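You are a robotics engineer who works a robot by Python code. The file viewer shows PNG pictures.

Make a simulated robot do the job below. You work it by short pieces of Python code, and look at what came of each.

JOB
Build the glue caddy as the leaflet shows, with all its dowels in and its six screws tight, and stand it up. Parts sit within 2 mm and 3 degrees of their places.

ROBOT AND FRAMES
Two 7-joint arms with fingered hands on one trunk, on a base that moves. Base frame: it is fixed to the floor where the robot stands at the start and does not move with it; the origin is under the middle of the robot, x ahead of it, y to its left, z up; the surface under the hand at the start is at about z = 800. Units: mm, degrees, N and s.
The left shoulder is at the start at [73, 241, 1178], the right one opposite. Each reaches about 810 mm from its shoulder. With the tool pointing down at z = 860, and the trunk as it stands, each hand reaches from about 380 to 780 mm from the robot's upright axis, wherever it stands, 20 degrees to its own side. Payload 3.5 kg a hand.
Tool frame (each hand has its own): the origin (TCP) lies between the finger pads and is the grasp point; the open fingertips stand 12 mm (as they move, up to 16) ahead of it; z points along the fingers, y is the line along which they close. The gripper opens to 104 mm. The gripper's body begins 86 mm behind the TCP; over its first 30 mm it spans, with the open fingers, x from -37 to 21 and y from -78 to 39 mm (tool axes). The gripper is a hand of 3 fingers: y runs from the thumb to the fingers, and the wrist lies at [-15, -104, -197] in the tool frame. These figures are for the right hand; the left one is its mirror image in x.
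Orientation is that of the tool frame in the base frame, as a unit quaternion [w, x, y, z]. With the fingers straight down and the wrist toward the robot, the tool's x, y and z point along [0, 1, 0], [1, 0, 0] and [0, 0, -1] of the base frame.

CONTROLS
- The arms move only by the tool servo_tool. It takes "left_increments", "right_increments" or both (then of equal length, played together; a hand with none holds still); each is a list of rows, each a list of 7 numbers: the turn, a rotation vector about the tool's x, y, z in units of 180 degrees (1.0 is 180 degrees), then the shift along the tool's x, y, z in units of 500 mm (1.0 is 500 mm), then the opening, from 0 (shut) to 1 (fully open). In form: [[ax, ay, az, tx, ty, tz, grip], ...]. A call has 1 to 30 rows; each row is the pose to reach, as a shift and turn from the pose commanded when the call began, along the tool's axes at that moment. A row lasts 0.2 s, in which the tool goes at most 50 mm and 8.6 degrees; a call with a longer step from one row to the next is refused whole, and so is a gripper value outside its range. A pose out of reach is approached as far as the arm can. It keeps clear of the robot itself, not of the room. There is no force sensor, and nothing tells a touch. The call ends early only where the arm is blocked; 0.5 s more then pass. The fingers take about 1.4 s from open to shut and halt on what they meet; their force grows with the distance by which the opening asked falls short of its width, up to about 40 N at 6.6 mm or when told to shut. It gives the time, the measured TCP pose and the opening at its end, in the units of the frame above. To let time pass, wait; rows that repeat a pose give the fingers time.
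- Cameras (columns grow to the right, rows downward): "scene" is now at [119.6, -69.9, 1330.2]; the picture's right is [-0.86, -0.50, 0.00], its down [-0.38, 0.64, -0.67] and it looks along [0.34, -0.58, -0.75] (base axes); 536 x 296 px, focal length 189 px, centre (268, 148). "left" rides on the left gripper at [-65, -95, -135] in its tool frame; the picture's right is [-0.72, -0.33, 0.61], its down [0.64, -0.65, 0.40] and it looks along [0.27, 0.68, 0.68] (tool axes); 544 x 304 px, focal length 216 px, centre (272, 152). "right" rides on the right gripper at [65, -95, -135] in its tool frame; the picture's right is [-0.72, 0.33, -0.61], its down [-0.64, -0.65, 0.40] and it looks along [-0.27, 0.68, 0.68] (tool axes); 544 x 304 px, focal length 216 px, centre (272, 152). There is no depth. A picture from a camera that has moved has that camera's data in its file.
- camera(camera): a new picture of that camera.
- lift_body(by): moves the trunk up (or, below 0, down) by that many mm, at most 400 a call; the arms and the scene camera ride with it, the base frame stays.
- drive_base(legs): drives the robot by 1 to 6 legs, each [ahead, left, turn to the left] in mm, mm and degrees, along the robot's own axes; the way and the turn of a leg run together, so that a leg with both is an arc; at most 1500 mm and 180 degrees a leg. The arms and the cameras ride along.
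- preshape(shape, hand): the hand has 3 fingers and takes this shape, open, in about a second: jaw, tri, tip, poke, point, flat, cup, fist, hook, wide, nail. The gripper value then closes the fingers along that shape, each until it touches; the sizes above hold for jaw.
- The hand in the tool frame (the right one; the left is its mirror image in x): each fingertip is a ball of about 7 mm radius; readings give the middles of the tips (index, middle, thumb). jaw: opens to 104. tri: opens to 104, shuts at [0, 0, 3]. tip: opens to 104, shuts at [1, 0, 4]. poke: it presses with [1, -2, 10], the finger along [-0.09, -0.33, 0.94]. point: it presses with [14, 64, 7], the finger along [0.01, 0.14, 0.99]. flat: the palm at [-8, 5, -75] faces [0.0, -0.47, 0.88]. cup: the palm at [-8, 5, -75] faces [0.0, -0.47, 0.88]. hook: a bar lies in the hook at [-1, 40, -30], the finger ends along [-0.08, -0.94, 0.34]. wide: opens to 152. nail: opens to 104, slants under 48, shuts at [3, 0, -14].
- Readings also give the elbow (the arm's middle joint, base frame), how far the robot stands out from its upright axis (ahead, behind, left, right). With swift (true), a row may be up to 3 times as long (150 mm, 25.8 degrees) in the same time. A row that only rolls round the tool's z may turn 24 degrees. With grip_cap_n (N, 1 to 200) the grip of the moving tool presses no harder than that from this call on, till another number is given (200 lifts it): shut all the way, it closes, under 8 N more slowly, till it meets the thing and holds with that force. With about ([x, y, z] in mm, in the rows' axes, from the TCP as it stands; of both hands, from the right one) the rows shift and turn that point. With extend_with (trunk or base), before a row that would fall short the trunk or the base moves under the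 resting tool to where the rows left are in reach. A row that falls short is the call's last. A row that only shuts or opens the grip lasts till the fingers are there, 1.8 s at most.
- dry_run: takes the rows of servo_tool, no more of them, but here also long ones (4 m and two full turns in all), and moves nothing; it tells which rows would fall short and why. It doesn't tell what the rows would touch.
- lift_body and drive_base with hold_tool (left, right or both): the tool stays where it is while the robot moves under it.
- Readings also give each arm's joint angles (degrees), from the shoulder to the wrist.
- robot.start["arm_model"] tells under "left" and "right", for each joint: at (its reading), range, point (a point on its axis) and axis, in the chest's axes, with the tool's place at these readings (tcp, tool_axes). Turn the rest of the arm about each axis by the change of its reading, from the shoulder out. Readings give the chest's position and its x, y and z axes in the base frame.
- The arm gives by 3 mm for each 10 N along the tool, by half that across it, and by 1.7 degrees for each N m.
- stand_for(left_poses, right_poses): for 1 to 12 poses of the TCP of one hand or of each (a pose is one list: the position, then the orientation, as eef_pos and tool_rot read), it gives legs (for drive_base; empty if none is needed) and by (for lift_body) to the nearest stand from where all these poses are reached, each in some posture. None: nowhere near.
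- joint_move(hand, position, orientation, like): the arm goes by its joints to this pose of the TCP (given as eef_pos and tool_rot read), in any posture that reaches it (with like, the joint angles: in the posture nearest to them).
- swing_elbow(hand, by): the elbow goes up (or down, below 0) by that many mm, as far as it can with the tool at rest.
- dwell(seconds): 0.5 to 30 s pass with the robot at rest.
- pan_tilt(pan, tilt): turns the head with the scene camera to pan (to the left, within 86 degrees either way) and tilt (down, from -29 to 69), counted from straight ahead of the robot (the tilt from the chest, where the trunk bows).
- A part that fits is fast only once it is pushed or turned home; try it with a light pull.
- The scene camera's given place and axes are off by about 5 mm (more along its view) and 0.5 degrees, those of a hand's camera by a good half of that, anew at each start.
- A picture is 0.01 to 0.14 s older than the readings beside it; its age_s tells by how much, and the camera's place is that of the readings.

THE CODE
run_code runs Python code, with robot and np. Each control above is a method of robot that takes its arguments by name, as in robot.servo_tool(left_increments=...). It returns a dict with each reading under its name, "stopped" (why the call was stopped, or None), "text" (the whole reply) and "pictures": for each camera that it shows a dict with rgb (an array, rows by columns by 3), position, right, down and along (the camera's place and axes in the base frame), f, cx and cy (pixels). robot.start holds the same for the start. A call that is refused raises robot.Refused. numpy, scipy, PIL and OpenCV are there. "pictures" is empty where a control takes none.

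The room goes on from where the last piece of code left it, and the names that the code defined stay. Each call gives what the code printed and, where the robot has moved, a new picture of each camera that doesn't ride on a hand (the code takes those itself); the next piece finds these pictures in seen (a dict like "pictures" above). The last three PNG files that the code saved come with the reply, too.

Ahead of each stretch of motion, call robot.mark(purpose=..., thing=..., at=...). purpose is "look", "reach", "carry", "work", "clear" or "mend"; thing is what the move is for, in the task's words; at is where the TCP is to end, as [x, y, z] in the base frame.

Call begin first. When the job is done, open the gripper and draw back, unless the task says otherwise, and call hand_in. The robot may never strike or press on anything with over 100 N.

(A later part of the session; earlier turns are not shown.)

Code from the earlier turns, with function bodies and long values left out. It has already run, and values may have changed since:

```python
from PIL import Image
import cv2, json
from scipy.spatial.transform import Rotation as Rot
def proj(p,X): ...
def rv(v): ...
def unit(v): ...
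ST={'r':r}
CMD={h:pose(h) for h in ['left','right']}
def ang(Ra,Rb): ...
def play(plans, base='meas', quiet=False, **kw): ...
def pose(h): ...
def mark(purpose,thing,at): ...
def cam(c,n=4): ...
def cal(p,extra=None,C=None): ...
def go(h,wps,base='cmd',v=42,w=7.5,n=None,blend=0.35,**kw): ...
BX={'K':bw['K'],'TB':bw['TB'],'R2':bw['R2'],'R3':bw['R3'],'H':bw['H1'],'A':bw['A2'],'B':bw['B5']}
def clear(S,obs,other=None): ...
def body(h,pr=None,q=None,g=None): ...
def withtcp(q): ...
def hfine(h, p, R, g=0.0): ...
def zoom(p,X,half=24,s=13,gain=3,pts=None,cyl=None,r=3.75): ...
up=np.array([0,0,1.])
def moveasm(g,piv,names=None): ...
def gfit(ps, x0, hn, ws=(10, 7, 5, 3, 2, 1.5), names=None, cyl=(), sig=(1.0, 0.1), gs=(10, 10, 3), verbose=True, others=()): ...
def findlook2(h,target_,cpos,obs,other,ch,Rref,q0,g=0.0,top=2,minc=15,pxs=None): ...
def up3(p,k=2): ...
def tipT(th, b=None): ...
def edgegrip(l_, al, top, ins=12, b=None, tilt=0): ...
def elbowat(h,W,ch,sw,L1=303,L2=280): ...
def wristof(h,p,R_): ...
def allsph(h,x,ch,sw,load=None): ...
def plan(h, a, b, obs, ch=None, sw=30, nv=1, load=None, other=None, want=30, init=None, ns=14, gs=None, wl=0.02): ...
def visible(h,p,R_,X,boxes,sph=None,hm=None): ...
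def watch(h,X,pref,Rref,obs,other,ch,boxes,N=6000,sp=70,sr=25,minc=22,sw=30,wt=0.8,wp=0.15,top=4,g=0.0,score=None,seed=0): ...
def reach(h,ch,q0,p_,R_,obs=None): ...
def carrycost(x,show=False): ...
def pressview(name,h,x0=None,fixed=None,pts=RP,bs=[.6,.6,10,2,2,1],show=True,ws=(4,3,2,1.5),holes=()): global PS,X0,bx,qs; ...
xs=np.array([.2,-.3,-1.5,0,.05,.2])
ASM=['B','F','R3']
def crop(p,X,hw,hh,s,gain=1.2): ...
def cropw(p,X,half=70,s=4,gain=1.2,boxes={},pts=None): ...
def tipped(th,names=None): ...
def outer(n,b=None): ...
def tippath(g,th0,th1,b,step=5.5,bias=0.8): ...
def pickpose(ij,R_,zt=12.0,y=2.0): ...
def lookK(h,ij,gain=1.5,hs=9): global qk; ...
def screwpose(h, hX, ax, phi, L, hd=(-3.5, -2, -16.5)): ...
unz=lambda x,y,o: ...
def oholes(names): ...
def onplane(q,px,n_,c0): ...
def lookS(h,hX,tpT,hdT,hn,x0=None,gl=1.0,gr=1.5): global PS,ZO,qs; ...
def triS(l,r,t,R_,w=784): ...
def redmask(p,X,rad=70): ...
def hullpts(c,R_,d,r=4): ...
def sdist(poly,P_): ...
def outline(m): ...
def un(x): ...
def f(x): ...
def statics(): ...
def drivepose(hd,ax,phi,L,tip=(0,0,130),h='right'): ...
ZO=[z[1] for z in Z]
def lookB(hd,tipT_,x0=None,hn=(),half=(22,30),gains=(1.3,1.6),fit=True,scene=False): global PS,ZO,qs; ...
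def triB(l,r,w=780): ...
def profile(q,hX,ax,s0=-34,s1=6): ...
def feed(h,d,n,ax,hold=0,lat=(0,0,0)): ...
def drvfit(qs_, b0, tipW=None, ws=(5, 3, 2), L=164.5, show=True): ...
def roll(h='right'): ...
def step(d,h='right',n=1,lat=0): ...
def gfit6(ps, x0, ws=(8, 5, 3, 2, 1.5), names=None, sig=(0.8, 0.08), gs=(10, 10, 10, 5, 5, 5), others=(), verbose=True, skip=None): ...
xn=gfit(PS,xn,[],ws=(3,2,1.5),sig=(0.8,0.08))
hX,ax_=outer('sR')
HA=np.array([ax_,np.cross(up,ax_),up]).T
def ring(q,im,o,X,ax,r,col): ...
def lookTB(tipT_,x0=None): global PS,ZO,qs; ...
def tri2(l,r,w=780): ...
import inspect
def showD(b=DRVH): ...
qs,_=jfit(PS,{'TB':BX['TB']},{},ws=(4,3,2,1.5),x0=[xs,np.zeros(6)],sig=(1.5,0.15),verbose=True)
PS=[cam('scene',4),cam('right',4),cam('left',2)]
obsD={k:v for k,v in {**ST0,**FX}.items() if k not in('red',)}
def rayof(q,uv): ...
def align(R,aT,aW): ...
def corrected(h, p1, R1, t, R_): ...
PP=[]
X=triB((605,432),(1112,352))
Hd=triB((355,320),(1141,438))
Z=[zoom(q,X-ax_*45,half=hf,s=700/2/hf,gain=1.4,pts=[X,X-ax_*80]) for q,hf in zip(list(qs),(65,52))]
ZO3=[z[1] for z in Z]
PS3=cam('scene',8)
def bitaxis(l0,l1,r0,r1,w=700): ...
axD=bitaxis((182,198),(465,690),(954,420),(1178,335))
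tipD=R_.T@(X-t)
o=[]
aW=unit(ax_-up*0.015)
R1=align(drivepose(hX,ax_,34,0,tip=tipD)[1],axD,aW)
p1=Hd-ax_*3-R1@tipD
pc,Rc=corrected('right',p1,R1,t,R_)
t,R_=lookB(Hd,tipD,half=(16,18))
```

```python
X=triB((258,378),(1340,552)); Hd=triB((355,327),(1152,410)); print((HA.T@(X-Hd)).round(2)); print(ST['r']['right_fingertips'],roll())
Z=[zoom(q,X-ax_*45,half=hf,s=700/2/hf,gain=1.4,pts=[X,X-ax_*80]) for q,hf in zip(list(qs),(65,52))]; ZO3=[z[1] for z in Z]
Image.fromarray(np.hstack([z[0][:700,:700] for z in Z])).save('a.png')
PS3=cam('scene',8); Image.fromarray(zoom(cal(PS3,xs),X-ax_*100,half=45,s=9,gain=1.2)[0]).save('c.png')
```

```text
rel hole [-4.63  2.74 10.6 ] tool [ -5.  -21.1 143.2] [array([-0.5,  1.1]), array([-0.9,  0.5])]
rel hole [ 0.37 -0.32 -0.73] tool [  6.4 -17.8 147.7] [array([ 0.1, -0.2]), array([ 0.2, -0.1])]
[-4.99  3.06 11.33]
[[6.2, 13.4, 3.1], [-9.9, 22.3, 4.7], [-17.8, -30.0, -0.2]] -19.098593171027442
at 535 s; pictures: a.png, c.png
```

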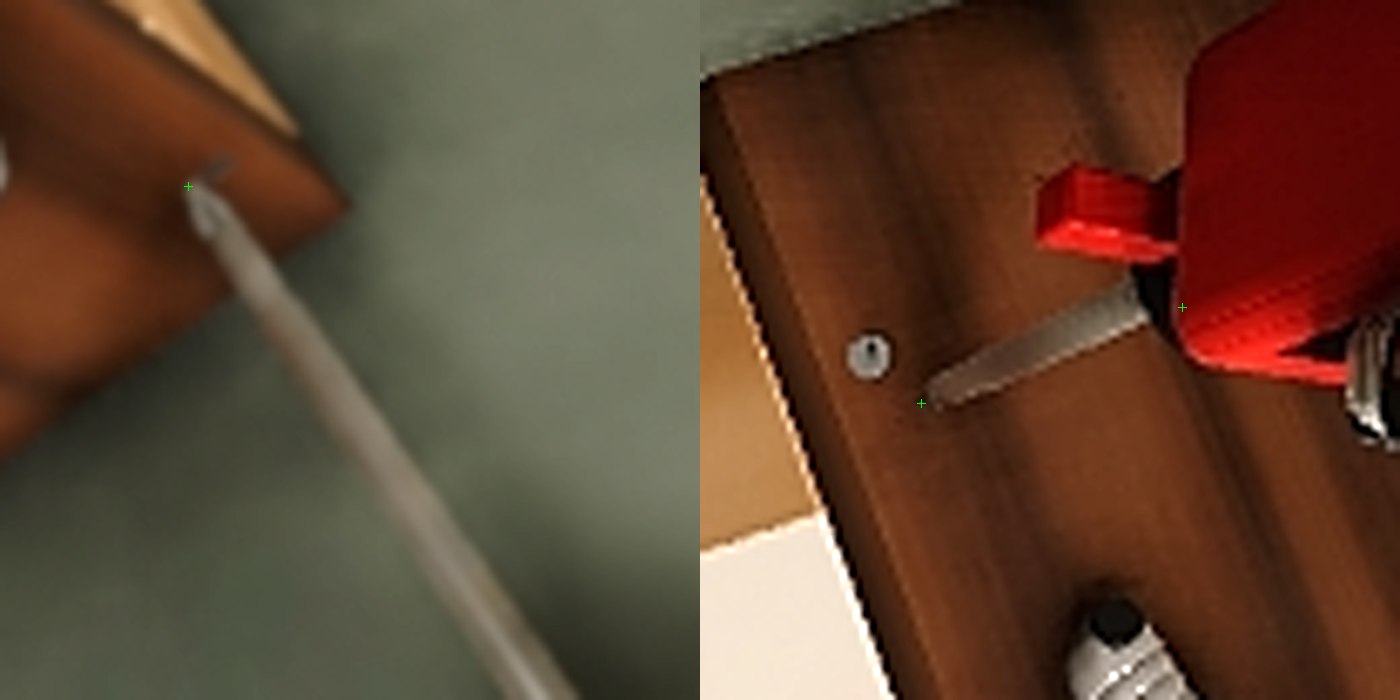

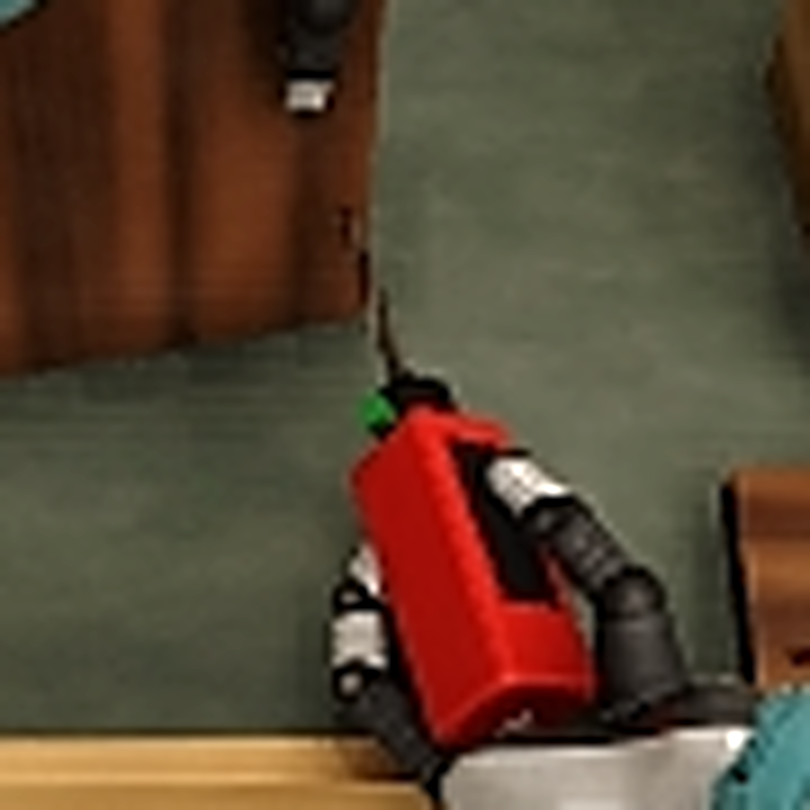

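```python
axD=bitaxis((193,185),(550,690),(925,402),(1140,303))
tipD=R_.T@(X-t); print('top',tipD-axD*217,'at fingers',tipD-axD*141)
Hd=hX+HA@np.array([0.2,-0.4,-0.5])
for phi in (38,36,34):
    R1=align(drivepose(hX,ax_,phi,0,tip=tipD)[1],axD,aW); p1=Hd-ax_*3-R1@tipD
    print(phi,p1.round(1),ang(R1,R_),{k:round(v,1) for k,v in clear(hfine('right',p1,R1,0.35),obsD,body('left')).items() if v<40})
R1=align(drivepose(hX,ax_,38,0,tip=tipD)[1],axD,aW); p1=Hd-ax_*3-R1@tipD
pc,Rc=corrected('right',p1,R1,t,R_)
go('right',[(pc,Rc,0.0)],n=3); print(ST['r']['right_fingertips'],roll())
t,R_=lookB(Hd,tipD,half=(16,18))
```

```text
tool [ 0.03 -0.1   0.99] hole [1.   0.02 0.04]
top [-11.49   0.87 -72.56] at fingers [-9.23 -6.82  3.01]
38 [ 434.9 -469.6  848.5] 5.516907548467364 {'table': np.float64(7.1), 'A': np.float64(20.7)}
36 [ 434.9 -469.2  848.5] 4.15463638126097 {'table': np.float64(7.9), 'A': np.float64(16.2)}
34 [ 434.8 -468.9  848.5] 3.476751279816994 {'table': np.float64(8.8), 'A': np.float64(11.7)}
right p [ 434.31 -470.24  848.1 ] z [ 0.95  0.31 -0.05] y [-0.27  0.74 -0.61] open 25.2 cmd-meas [ 0.96  0.18 -0.88] 0.17 q [23.1, 39.3, -51.8, 115.4, 24.0, -26.1, -107.8]
t 535.5 stopped None
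[[6.2, 13.4, 3.1], [-9.9, 22.3, 4.7], [-17.7, -30.4, 0.6]] -18.821515135385592
left [ 0.53  0.4   1.41 -0.11  0.25  0.27] [(107, 0.29), 0, 0]
right [ 0.75 -0.53  0.5  -0.04 -0.14  0.25] [(98, 0.22), 0, 0]
no slip: bit-head [-2.61  0.18  1.15] cmd-meas [ 0.98 -0.03 -0.88]
at 536 s; pictures: scene, a.png
```

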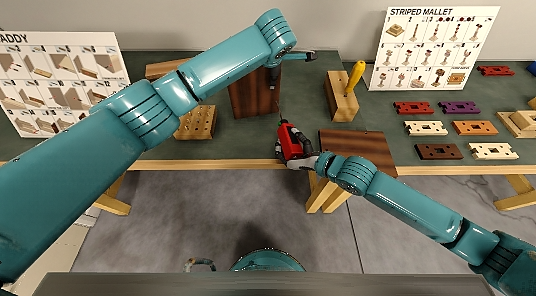

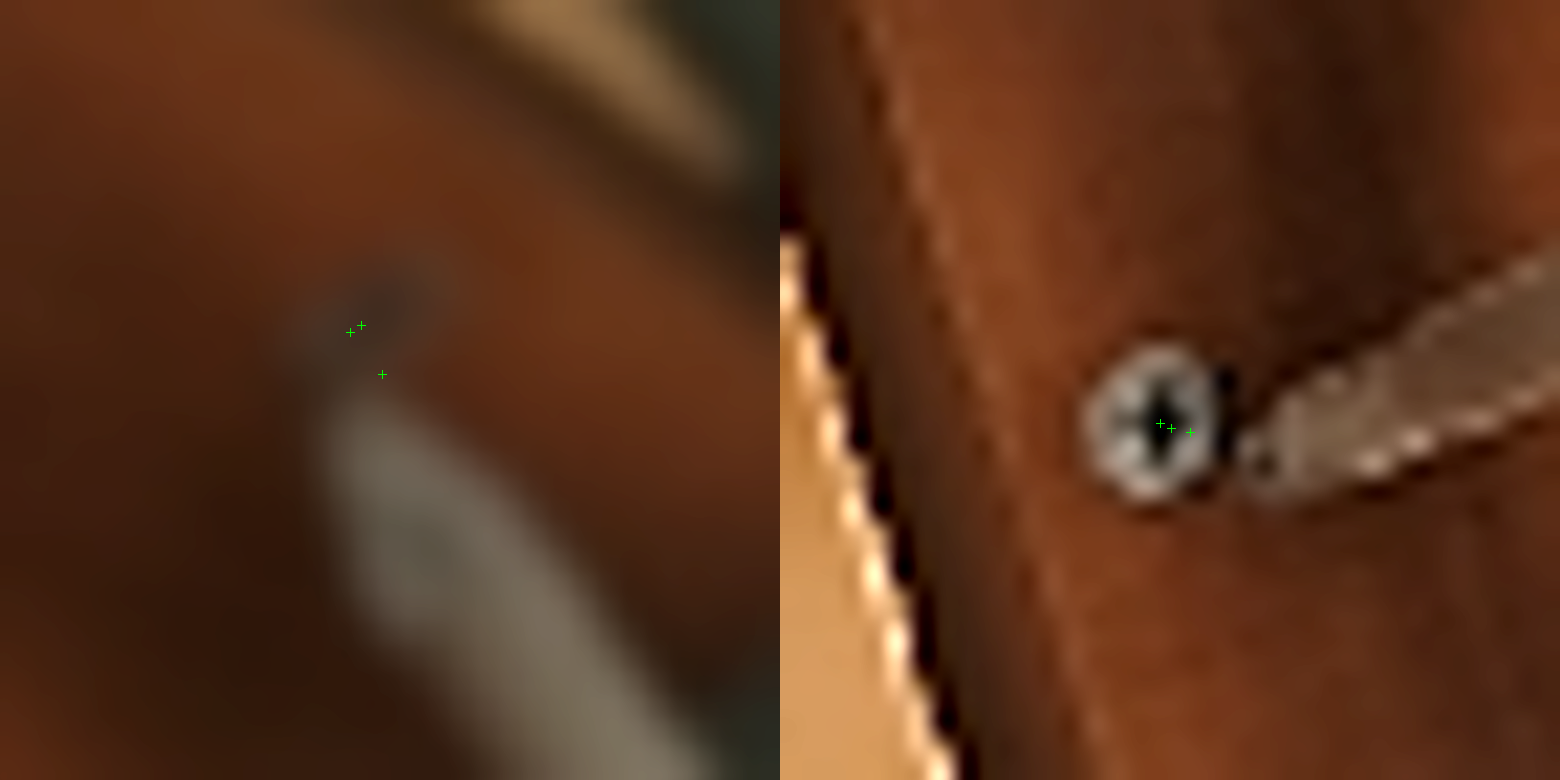

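```python
X=triB((350,388),(1250,462)); Hd=triB((365,322),(1155,422)); o=HA.T@(X-Hd); print(o.round(2)); tipD=R_.T@(X-t)
# raise the wrist rather than lower the knuckles: turn the tip down about the fingers
dR=rv(np.degrees(np.cross(ax_,HA@np.array([0,-o[1],-o[2]]))/143)); pc,Rc=CMD['right']
play({'right':[(pc+ax_*1.0,dR@Rc,0.0)]*2},'cmd')
t,R_=lookB(Hd,tipD,half=(16,18))
```

```text
rel hole [-3.59  1.13  3.44] tool [ -8.1 -21.6 142. ] [array([-0.3,  0.6]), array([-0.5,  0.2])]
rel hole [ 0.28 -0.59 -0.68] tool [ -3.7 -20.9 145.9] [array([ 0., -0.]), array([ 0., -0.])]
[-3.87  1.73  4.12]
right p [ 434.4  -469.67  848.4 ] z [ 0.95  0.3  -0.07] y [-0.28  0.74 -0.61] open 25.2 cmd-meas [ 1.85 -0.19 -1.18] 0.43 q [23.6, 38.9, -51.7, 115.9, 24.4, -28.6, -107.0]
t 536.1 stopped None
left [ 0.54  0.42  1.3  -0.11  0.24  0.28] [(108, 0.27), 0, 0]
right [ 1.06 -0.05 -0.   -0.15 -0.28  0.28] [(100, 0.16), 0, 0]
no slip: bit-head [-3.83  0.4   1.14] cmd-meas [ 1.77 -0.57 -1.18]
at 536 s; pictures: scene, a.png
```

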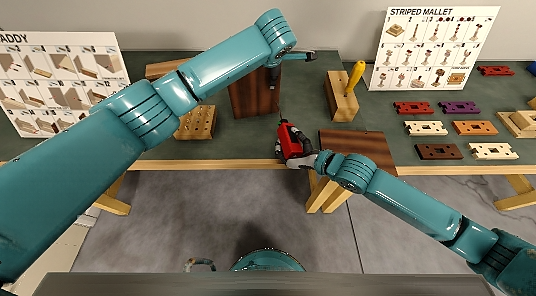

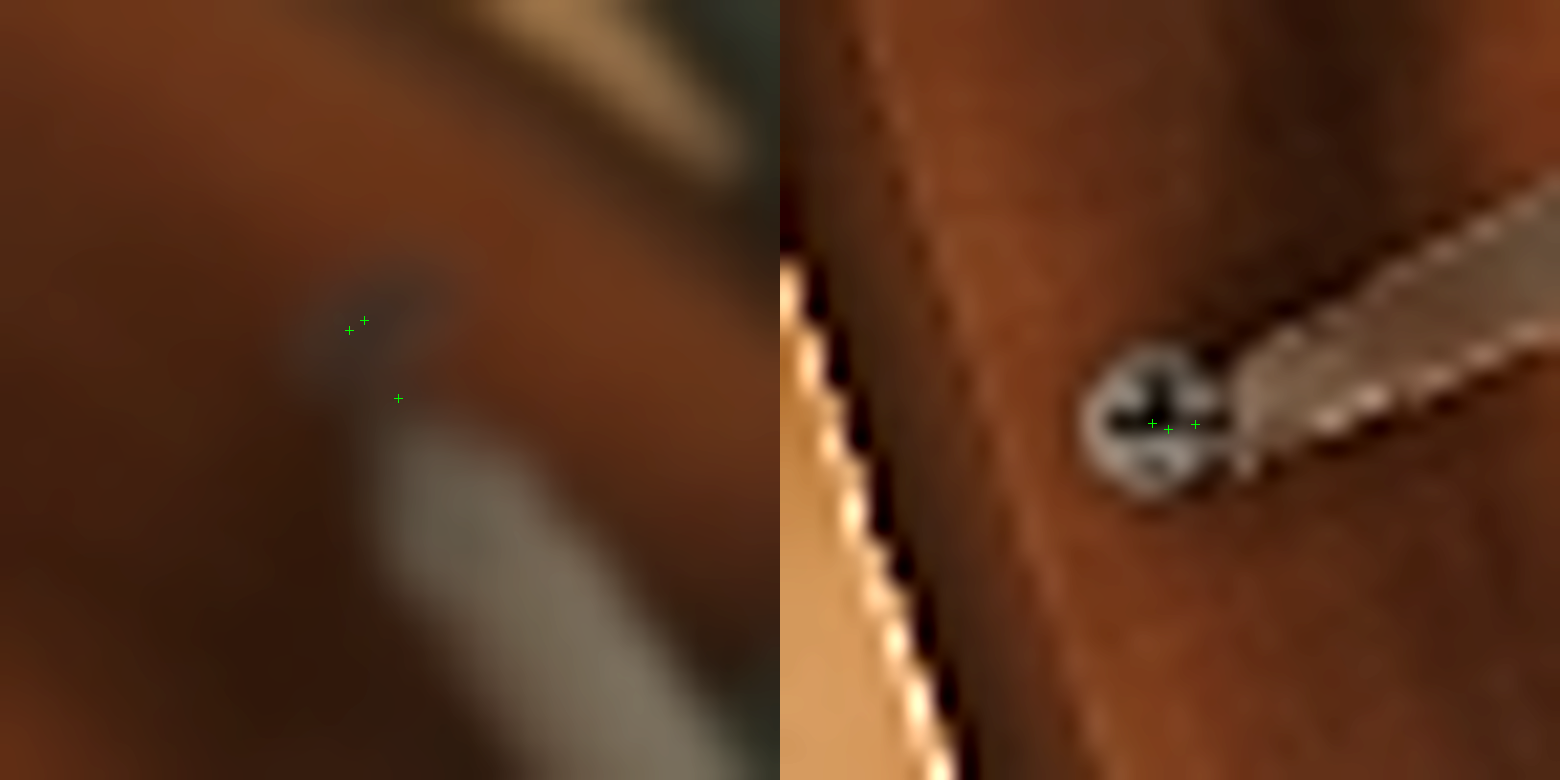

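```python
REF0=(qs[1],ZO[1])
X=triB((392,420),(1226,432)); Hd=triB((365,322),(1155,420)); o=HA.T@(X-Hd); print(o.round(2)); tipD=R_.T@(X-t)
m0=pose('right')[0].copy()
step(3.0,lat=-HA@np.array([0,o[1],o[2]]))
step(3.0)
t,R_=lookB(Hd,tipD,half=(16,18))
```

```text
rel hole [-4.67  0.49  1.56] tool [ -9.4 -21.6 140.9] [array([-0.1,  0.2]), array([-0.2,  0.1])]
rel hole [ 0.19 -0.52 -0.75] tool [ -7.  -21.6 145.8] [array([-0. ,  0.1]), array([-0.,  0.])]
[-4.86  1.01  2.32]
t 536.7 adv [ 3.3 -1.1 -1.9] defl [ 1.4 -0.5 -1.6] twist [ 0.08 -0.47 -0.01] roll -18 [[6.2, 13.4, 3.1], [-9.9, 22.3, 4.7], [-17.1, -29.9, 0.9]]
t 537.3 adv [ 6.1 -1.4 -3.5] defl [ 1.7 -0.2  0. ] twist [ 0.08 -0.47 -0.01] roll -19 [[6.2, 13.4, 3.1], [-9.9, 22.3, 4.7], [-17.8, -29.6, 0.4]]
left [ 0.47  0.35  1.48 -0.1   0.25  0.28] [(104, 0.27), 0, 0]
right [ 1.78 -0.58 -0.04 -0.1  -0.2   0.23] [(100, 0.18), 0, 0]
no slip: bit-head [ 1.15  0.54 -0.65] cmd-meas [ 1.65 -0.16  0.  ]
at 537 s; pictures: scene, a.png
```

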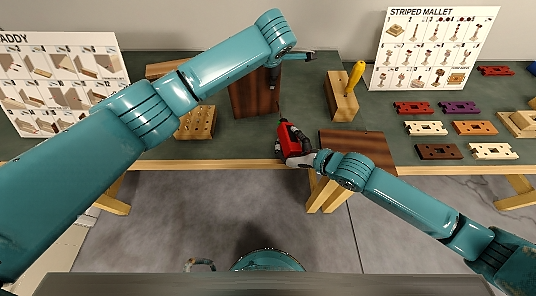

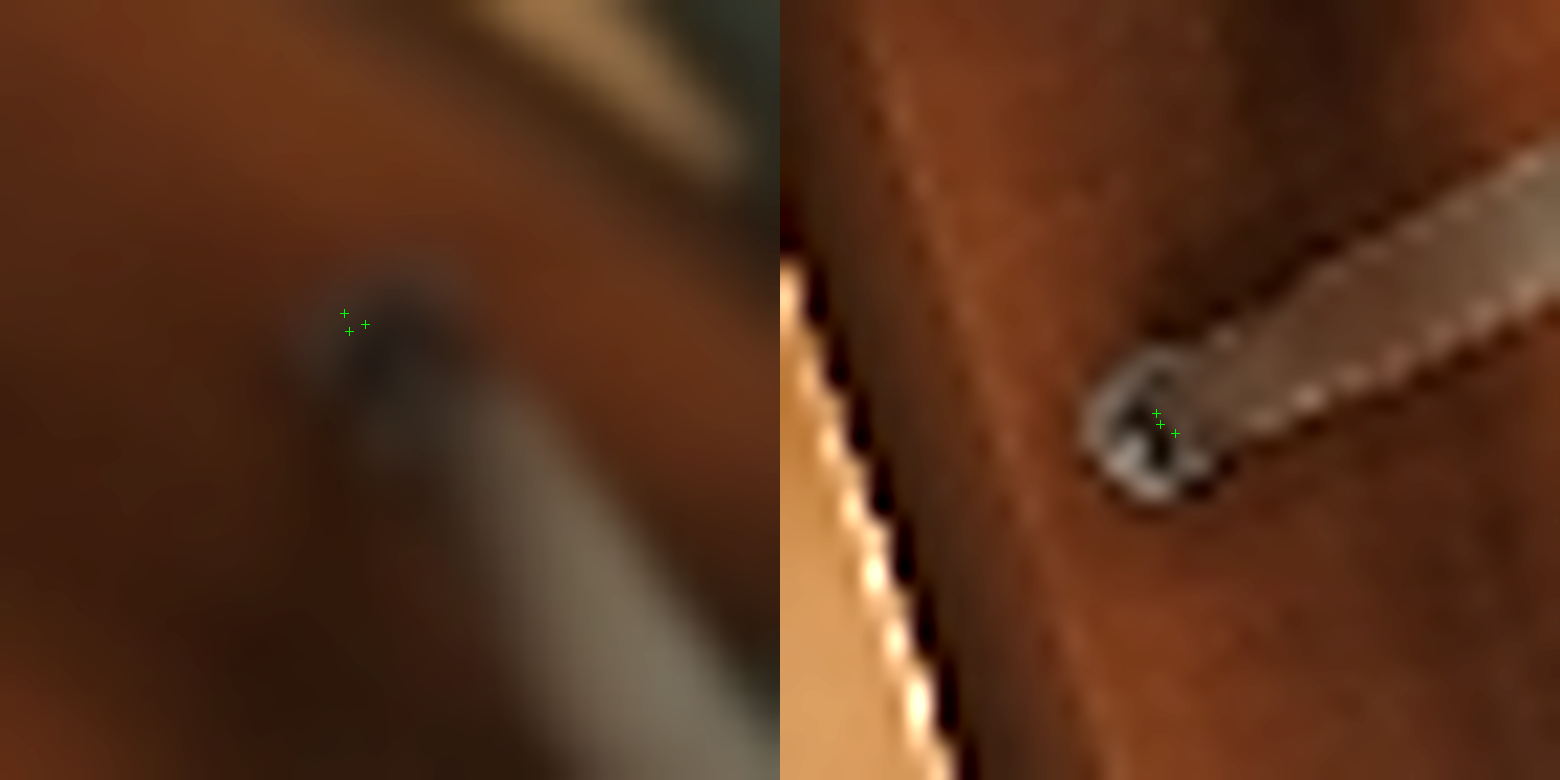

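```python
m0=pose('right')[0].copy(); l0=pose('left')[0].copy()
step(17.5,n=2,lat=up*5.5)
PP=[];PL=[]
for k in range(4):
    PP.append(cam('right',1)); PL.append(cam('left',1))
step(0.5,n=1); print('left moved',(HA.T@(pose('left')[0]-l0)).round(1))
step(-(ax_@(CMD['right'][0]-pose('right')[0]))-10.0,n=2,lat=-up*5.5)
t,R_=lookB(Hd,tipD,half=(16,18))
def strip(PP,q0,X,hw=9,s=20,gain=1.7):
    o=[]
    for q in PP:
        q=cal(q,q0['x']); uv=proj(q,X).astype(int); c=q['rgb'][uv[1]-hw:uv[1]+hw,uv[0]-hw:uv[0]+hw]
        o.append(cv2.resize(np.clip(c*gain,0,255).astype(np.uint8),None,fx=s,fy=s,interpolation=cv2.INTER_NEAREST))
    return np.hstack(o)
Image.fromarray(np.vstack([strip(PP,qs[1],Hd-ax_*3),strip(PL,qs[0],Hd-ax_*4,gain=2.2)])).save('b.png')
```

```text
t 538.3 adv [4.8 1.8 1.8] defl [14.4 -2.   3.7] twist [-0.7  -0.07 -0.93] roll -31 [[5.5, 9.8, 2.2], [-8.2, 21.2, 4.6], [-25.5, -29.1, -1.7]]
t 539.1 adv [5.2 1.9 1.8] defl [14.5 -2.   3.7] twist [-0.8   0.06 -1.37] roll -31 [[5.5, 9.8, 2.2], [-8.2, 21.2, 4.6], [-25.5, -29.1, -1.7]]
left moved [3.  1.1 1.2]
t 540.0 adv [-3.9 -0.4  0.3] defl [-1.   0.3 -0.3] twist [-0.07 -0.26 -0.13] roll -16 [[5.4, 14.0, 3.1], [-9.6, 21.3, 4.8], [-15.6, -31.5, -0.7]]
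left [ 2.34  0.5   3.15 -0.12  0.29  0.34] [(91, 0.7), 0, 0]
right [-0.27 -0.01  1.88 -0.02 -0.1   0.28] [(88, 0.33), 0, 0]
no slip: bit-head [-0.2   2.14 -1.36] cmd-meas [-0.96  0.28 -0.3 ]
at 540 s; pictures: scene, a.png, b.png
```

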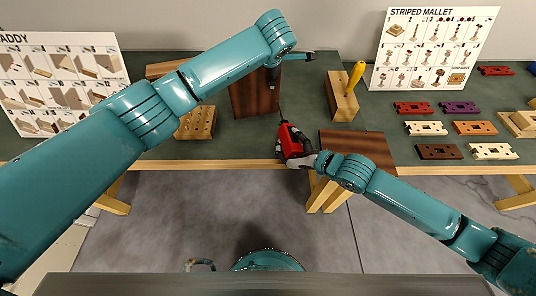

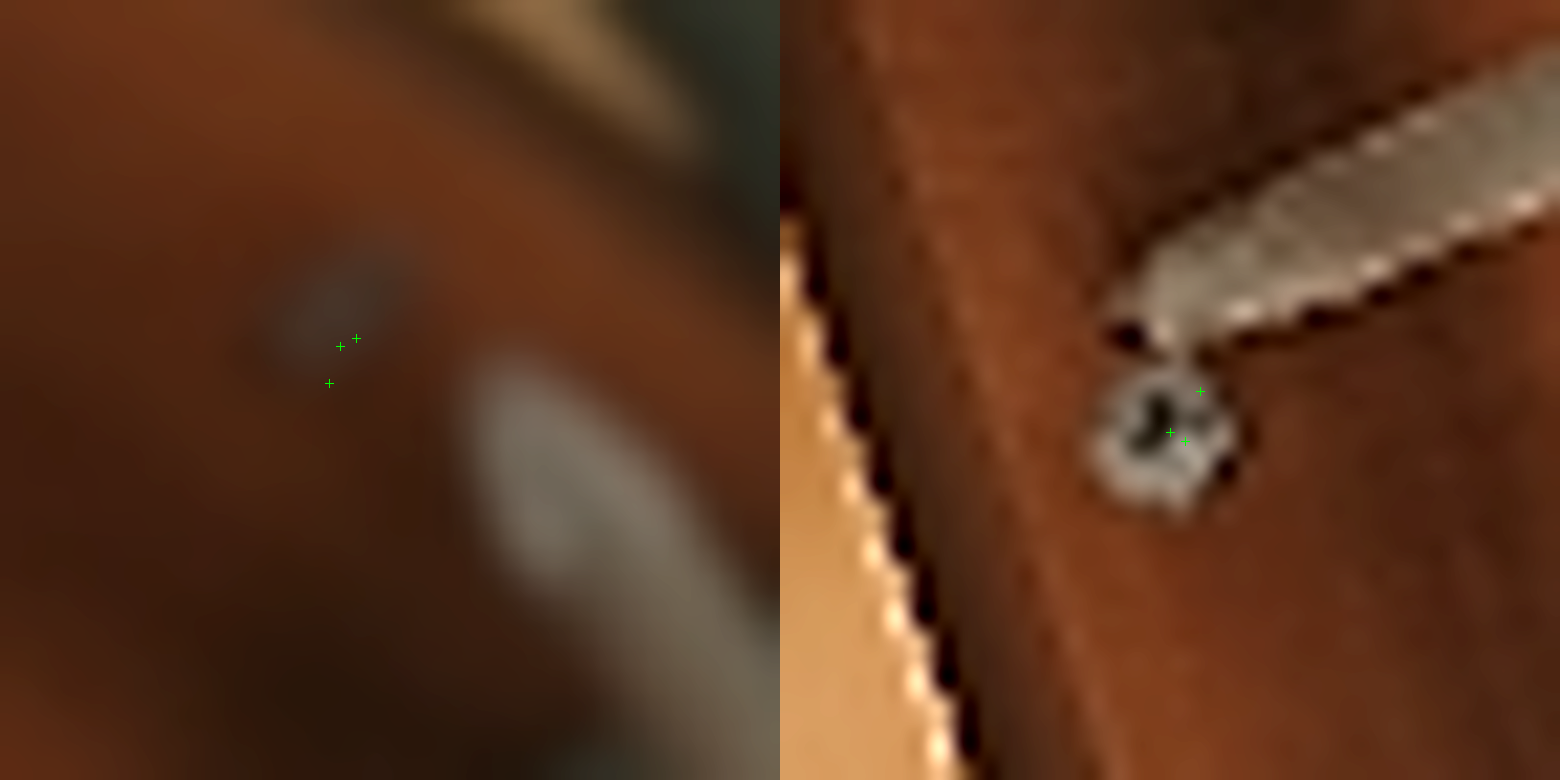

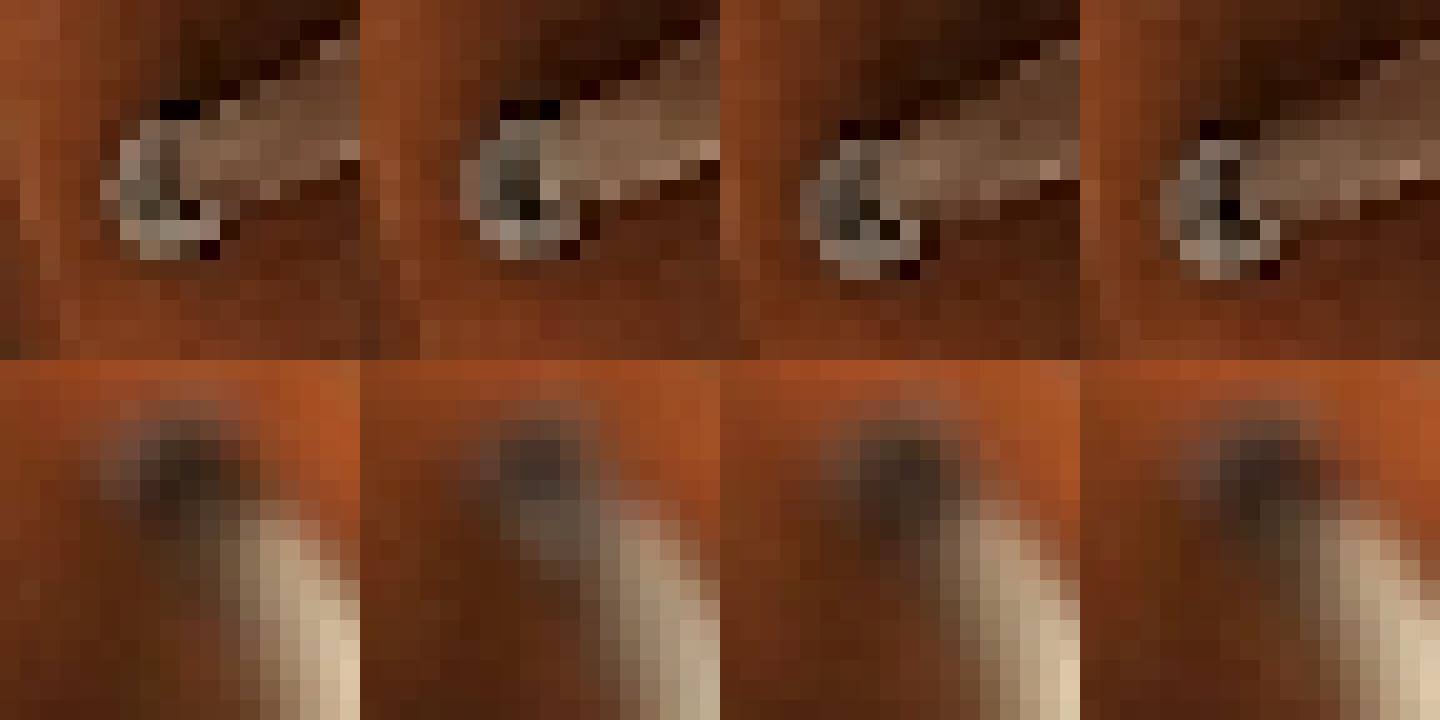

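```python
print(PP[0].keys())
Rc=CMD['right'][1]
for q in PP+[PS[1]]:
    t_,Rq_=withtcp(q)['tcp']; print(t_.round(1),np.degrees(Rot.from_matrix(Rc.T@Rq_).as_rotvec()).round(2),q.get('age_s'))
```

```text
dict_keys(['position', 'right', 'down', 'along', 'f', 'cx', 'cy', 'age_s', 'rgb', 'name', 'tool', 'cmd', 'q', 'open', 't', 'chest'])
[ 444.7 -466.7  844.4] [-0.82 -0.19 -1.39] 0.131
[ 444.7 -466.7  844.4] [-0.84 -0.18 -1.46] 0.114
[ 445.7 -466.7  844.7] [-0.81 -0.08 -1.43] 0.11
[ 445.7 -466.7  844.7] [-0.83 -0.08 -1.52] 0.117
[ 437.2 -469.3  844.9] [ 0.05 -0.41 -0.42] 0.119
at 540 s; pictures: none, as the robot has not moved
```

```python
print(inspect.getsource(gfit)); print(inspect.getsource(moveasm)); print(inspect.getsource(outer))
PS=[cam('left',8),cam('right',8),cam('scene',8)]
res=gfit(PS,[xn[0],xn[1],xn[2]],[],ws=(5,3,2,1.5))
print(type(res),len(res))
```

```text
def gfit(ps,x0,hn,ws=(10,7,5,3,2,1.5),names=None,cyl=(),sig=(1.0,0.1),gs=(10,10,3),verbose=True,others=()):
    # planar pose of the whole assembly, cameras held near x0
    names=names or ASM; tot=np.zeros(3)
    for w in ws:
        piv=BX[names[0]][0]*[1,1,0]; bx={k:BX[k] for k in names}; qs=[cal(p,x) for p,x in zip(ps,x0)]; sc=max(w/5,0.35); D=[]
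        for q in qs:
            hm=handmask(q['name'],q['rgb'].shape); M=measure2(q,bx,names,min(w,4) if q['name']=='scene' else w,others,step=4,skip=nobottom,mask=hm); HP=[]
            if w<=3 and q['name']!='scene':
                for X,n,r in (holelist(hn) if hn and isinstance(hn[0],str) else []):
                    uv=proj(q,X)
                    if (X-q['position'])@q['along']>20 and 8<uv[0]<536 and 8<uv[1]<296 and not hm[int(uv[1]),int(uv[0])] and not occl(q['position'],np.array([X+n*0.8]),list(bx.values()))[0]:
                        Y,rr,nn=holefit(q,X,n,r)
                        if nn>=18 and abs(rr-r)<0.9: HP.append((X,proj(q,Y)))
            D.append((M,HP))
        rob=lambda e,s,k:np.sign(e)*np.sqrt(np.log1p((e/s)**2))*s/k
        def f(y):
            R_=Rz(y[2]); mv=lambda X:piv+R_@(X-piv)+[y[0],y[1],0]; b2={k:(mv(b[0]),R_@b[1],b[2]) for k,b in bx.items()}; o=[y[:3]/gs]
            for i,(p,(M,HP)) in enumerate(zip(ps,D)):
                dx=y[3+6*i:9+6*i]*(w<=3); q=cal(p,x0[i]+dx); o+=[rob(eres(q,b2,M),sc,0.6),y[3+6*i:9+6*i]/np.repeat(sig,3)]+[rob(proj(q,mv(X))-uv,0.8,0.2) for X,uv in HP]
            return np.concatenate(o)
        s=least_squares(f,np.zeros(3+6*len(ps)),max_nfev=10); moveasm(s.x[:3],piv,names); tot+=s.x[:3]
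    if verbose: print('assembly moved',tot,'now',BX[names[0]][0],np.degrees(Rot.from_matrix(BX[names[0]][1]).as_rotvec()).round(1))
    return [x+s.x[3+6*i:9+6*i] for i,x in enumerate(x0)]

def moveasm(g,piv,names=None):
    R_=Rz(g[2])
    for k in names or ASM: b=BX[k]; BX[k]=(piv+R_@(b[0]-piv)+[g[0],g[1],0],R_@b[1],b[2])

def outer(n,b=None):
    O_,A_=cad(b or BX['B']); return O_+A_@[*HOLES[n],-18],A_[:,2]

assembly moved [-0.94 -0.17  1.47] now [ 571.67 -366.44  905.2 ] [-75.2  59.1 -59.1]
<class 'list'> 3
at 540 s; pictures: none, as the robot has not moved
```

```python
FX={k:BX[k] for k in ASM}; hX,ax_=outer('sR'); HA=np.array([ax_,np.cross(up,ax_),up]).T; print(hX,ax_)
t,R_=lookB(hX,tipD,x0=res[:2],half=(16,18))
```

```text
[ 579.67 -437.56  858.2 ] [0.97 0.24 0.  ]
left [ 1.62 -0.44 -0.14 -0.21  0.02  0.08] [(98, 0.36), 0, 0]
right [-0.43 -0.84 -0.96  0.02  0.08  0.15] [(95, 0.19), 0, 0]
no slip: bit-head [-3.29  0.64 -1.81] cmd-meas [-0.95  0.3  -0.3 ]
at 540 s; pictures: a.png
```

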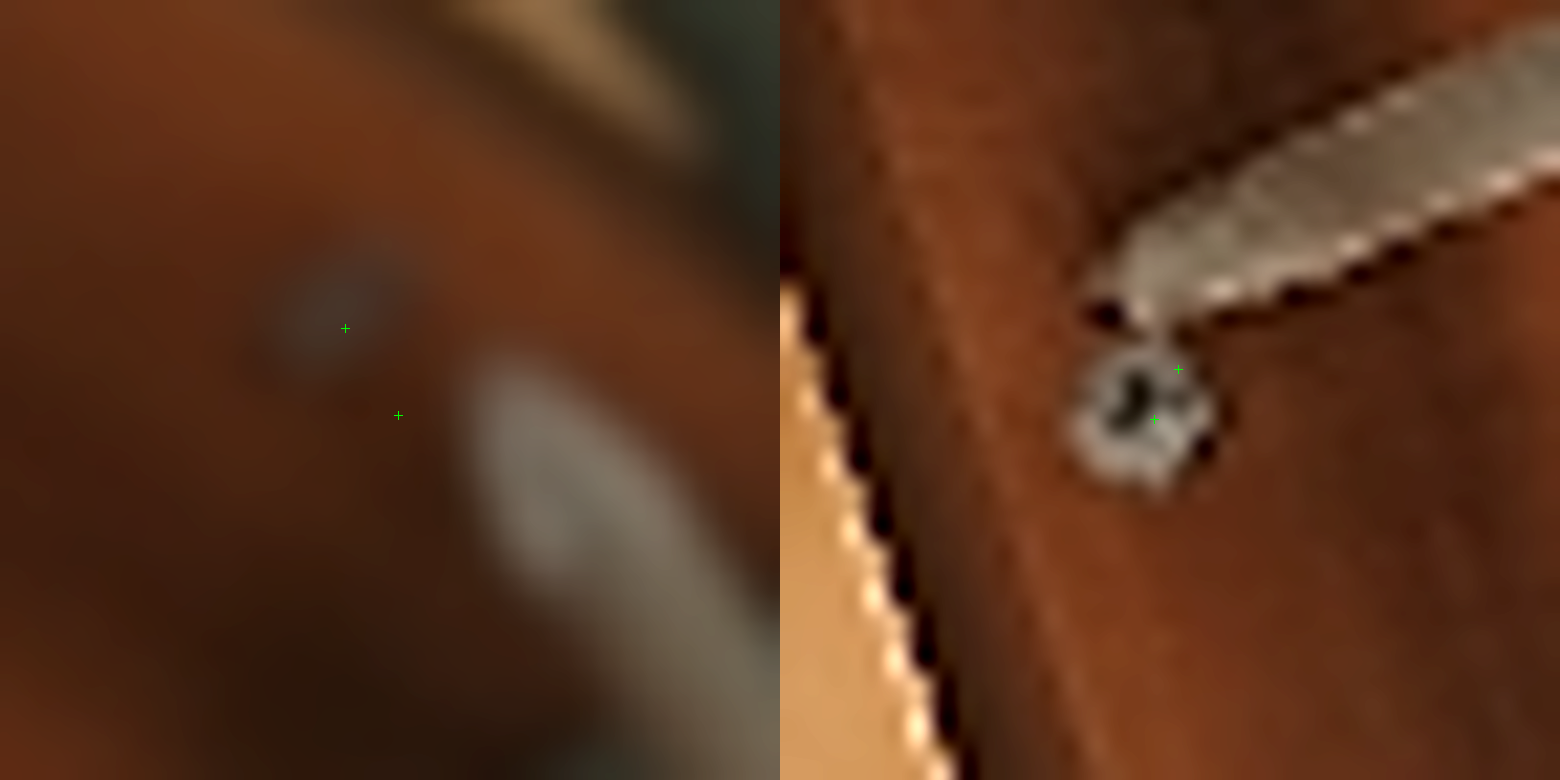

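```python
X=triB((487,357),(1102,290)); Hd=triB((340,312),(1142,415)); o=HA.T@(X-Hd); print(o.round(2)); tipD=R_.T@(X-t)
axD=unit(tipD-np.array([-8,-6.5,3])); print('axis',(HA.T@R_@axD).round(3))
aW=unit(ax_-up*0.03); R1=align(R_,axD,aW); p1=Hd-ax_*3-R1@tipD
print(p1.round(1),ang(R1,R_),{k:round(v,1) for k,v in clear(hfine('right',p1,R1,0.35),obsD,body('left')).items() if v<40})
pc,Rc=corrected('right',p1,R1,t,R_)
go('right',[(pc,Rc,0.0)],n=2); print(ST['r']['right_fingertips'],roll())
t,R_=lookB(Hd,tipD,half=(16,18))
```

```text
rel hole [-1.51 -1.96 -7.39] tool [ -3.4 -20.5 142.9] [array([-0.4,  0.7]), array([-0.6,  0.3])]
rel hole [ 0.87 -0.14 -0.49] tool [-10.  -23.5 144.9] [array([ 0., -0.]), array([ 0., -0.])]
[-2.37 -1.82 -6.9 ]
axis [ 1.   -0.03 -0.04]
[ 437.4 -472.3  851.8] 1.9650460226000785 {'table': np.float64(10.8), 'A': np.float64(25.5)}
right p [ 438.04 -474.79  851.7 ] z [ 0.94  0.33 -0.06] y [-0.3   0.73 -0.61] open 24.7 cmd-meas [-1.01  0.79 -1.  ] 0.21 q [26.6, 41.7, -54.3, 115.4, 27.8, -25.7, -107.8]
t 540.9 stopped None
[[6.6, 11.7, 2.1], [-10.2, 22.7, 5.1], [-21.6, -30.0, -0.8]] -24.035093948284533
left [ 1.28 -0.24 -0.12 -0.11  0.05  0.11] [(98, 0.5), 0, 0]
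right [ 1.12 -1.43  0.02 -0.06 -0.05  0.27] [(95, 0.22), 0, 0]
no slip: bit-head [-2.9  -0.81  0.08] cmd-meas [-0.79  1.01 -1.  ]
at 541 s; pictures: scene, a.png
```

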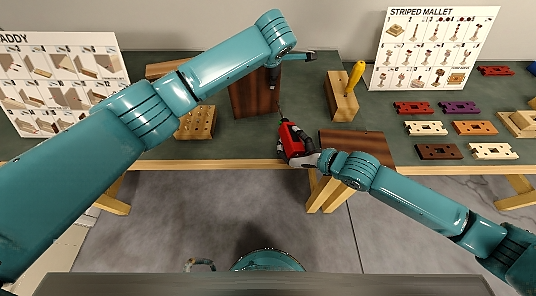

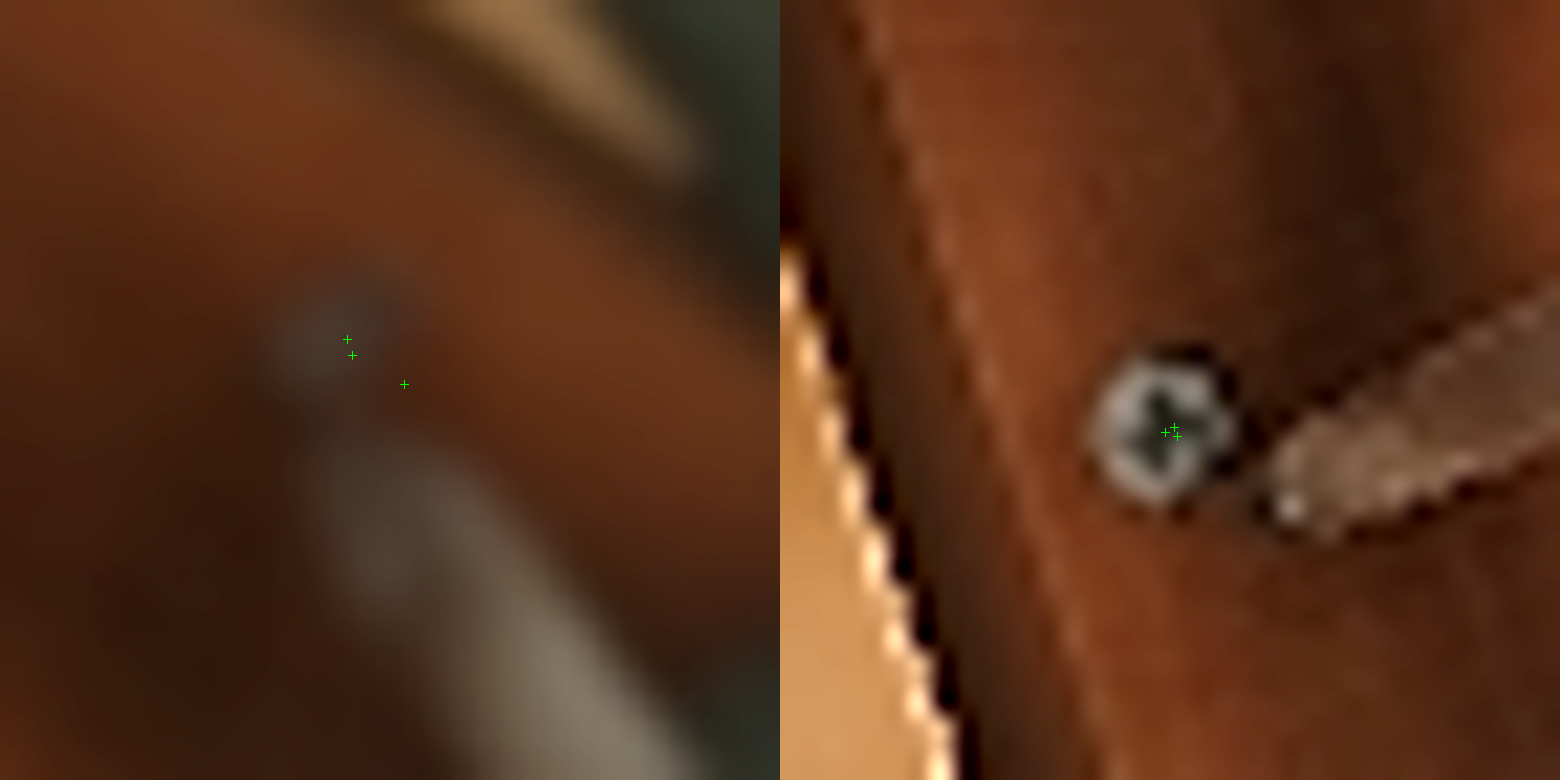

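```python
X=triB((335,432),(1270,495)); Hd=triB((335,338),(1160,430)); o=HA.T@(X-Hd); print(o.round(2)); tipD=R_.T@(X-t)
dR=rv(np.degrees(np.cross(ax_,HA@np.array([0,0,-o[2]*0.5]))/143)); pc,Rc=CMD['right']
play({'right':[(pc+HA@np.array([-o[0]-2.5,-o[1],-o[2]*0.5]),dR@Rc,0.0)]*2},'cmd'); print(roll())
t,R_=lookB(Hd,tipD,half=(16,18))
```

```text
rel hole [-4.39  1.5   5.08] tool [ -9.3 -21.6 140.4] [array([-0.1,  0.2]), array([-0.2,  0.1])]
rel hole [ 1.41  0.1  -0.73] tool [ -3.8 -19.9 146.5] [array([ 0.1, -0.2]), array([ 0.2, -0.1])]
[-5.8   1.41  5.81]
right p [ 441.03 -475.    849.4 ] z [ 0.94  0.33 -0.08] y [-0.31  0.73 -0.61] open 24.7 cmd-meas [-0.46  0.42 -1.6 ] 0.47 q [27.9, 41.8, -55.1, 114.6, 29.4, -25.8, -107.9]
t 541.5 stopped None
-27.49197708370362
left [ 1.32 -0.4  -0.28 -0.15  0.05  0.11] [(101, 0.45), 0, 0]
right [ 0.26 -0.72 -0.44 -0.04 -0.    0.26] [(97, 0.19), 0, 0]
no slip: bit-head [-2.26  0.7   1.61] cmd-meas [-0.35  0.51 -1.6 ]
at 542 s; pictures: scene, a.png
```

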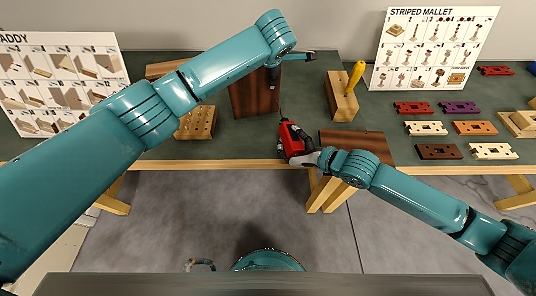

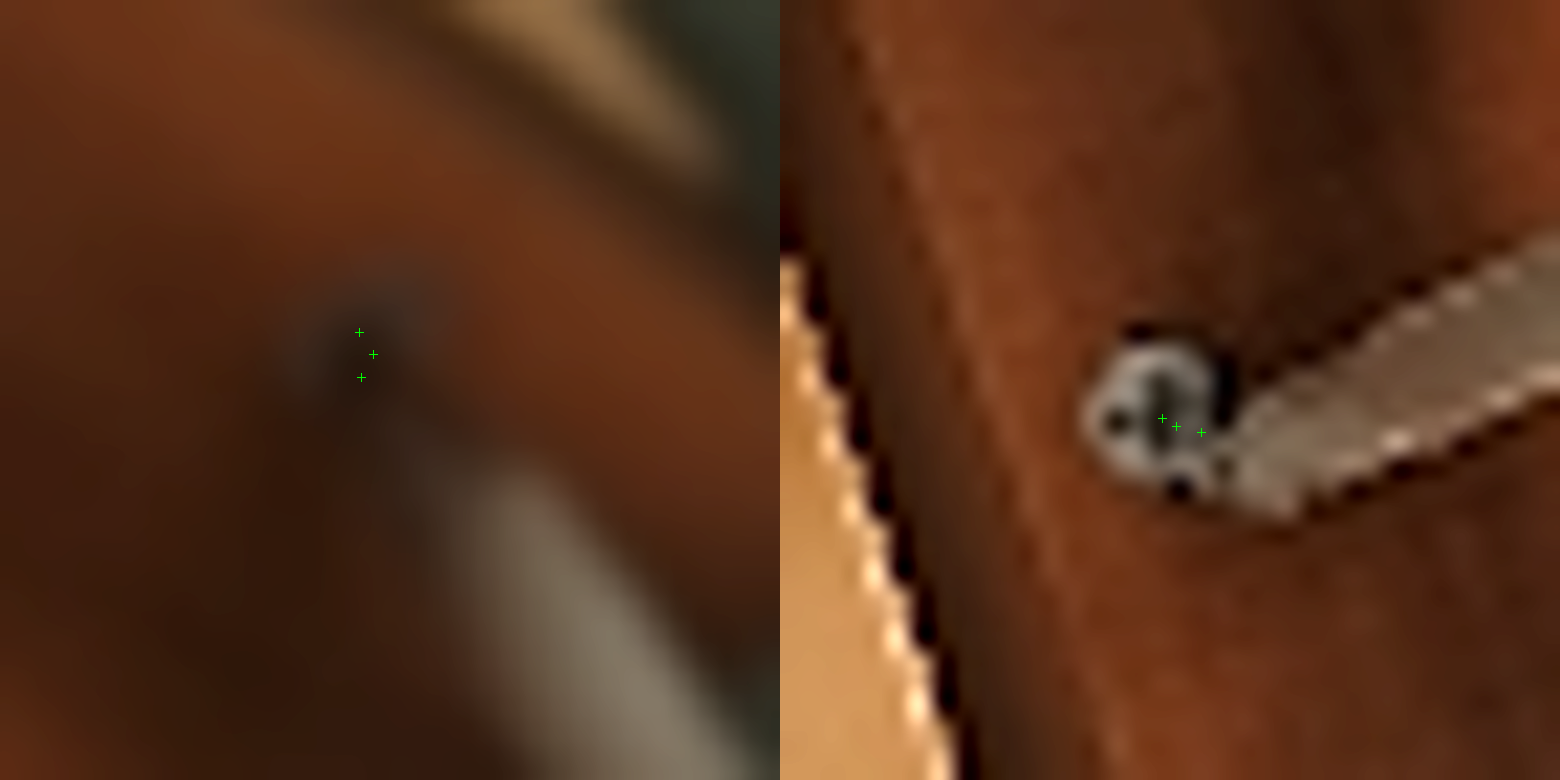

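```python
X=triB((388,420),(1215,468)); Hd=triB((362,330),(1155,410)); o=HA.T@(X-Hd); print(o.round(2)); tipD=R_.T@(X-t)
dR=rv(np.degrees(np.cross(ax_,HA@np.array([0,0,-o[2]*0.5]))/143)); pc,Rc=CMD['right']
p1=pc+HA@np.array([1.0,-o[1],-o[2]*0.5-0.5]); m0=pose('right')[0].copy()
play({'right':[(p1,dR@Rc,0.0),(p1+ax_*1.5,dR@Rc,0.0),(p1+ax_*(-o[0]+1.5),dR@Rc,0.0)]},'cmd'); print(roll())
t,R_=lookB(Hd,tipD,half=(16,18))
```

```text
rel hole [-3.6   0.06  2.99] tool [-10.5 -23.1 137.5] [array([ 0.2, -0.5]), array([ 0.4, -0.2])]
rel hole [ 1.66  0.03 -1.31] tool [ -7.1 -21.2 143. ] [array([ 0., -0.]), array([ 0., -0.])]
[-5.26  0.03  4.3 ]
right p [ 444.98 -472.47  844.7 ] z [ 0.94  0.33 -0.1 ] y [-0.32  0.72 -0.61] open 24.6 cmd-meas [ 3.14 -0.31  0.45] 0.48 q [29.3, 41.1, -56.0, 113.5, 30.2, -26.8, -108.0]
t 542.4 stopped None
-31.64666663528823
left [ 1.34 -0.42 -0.12 -0.13  0.04  0.13] [(97, 0.31), 0, 0]
right [ 1.56 -1.88  0.64 -0.02  0.01  0.31] [(97, 0.22), 0, 0]
no slip: bit-head [-1.15  0.2  -1.59] cmd-meas [ 2.98 -1.04  0.45]
at 542 s; pictures: scene, a.png
```

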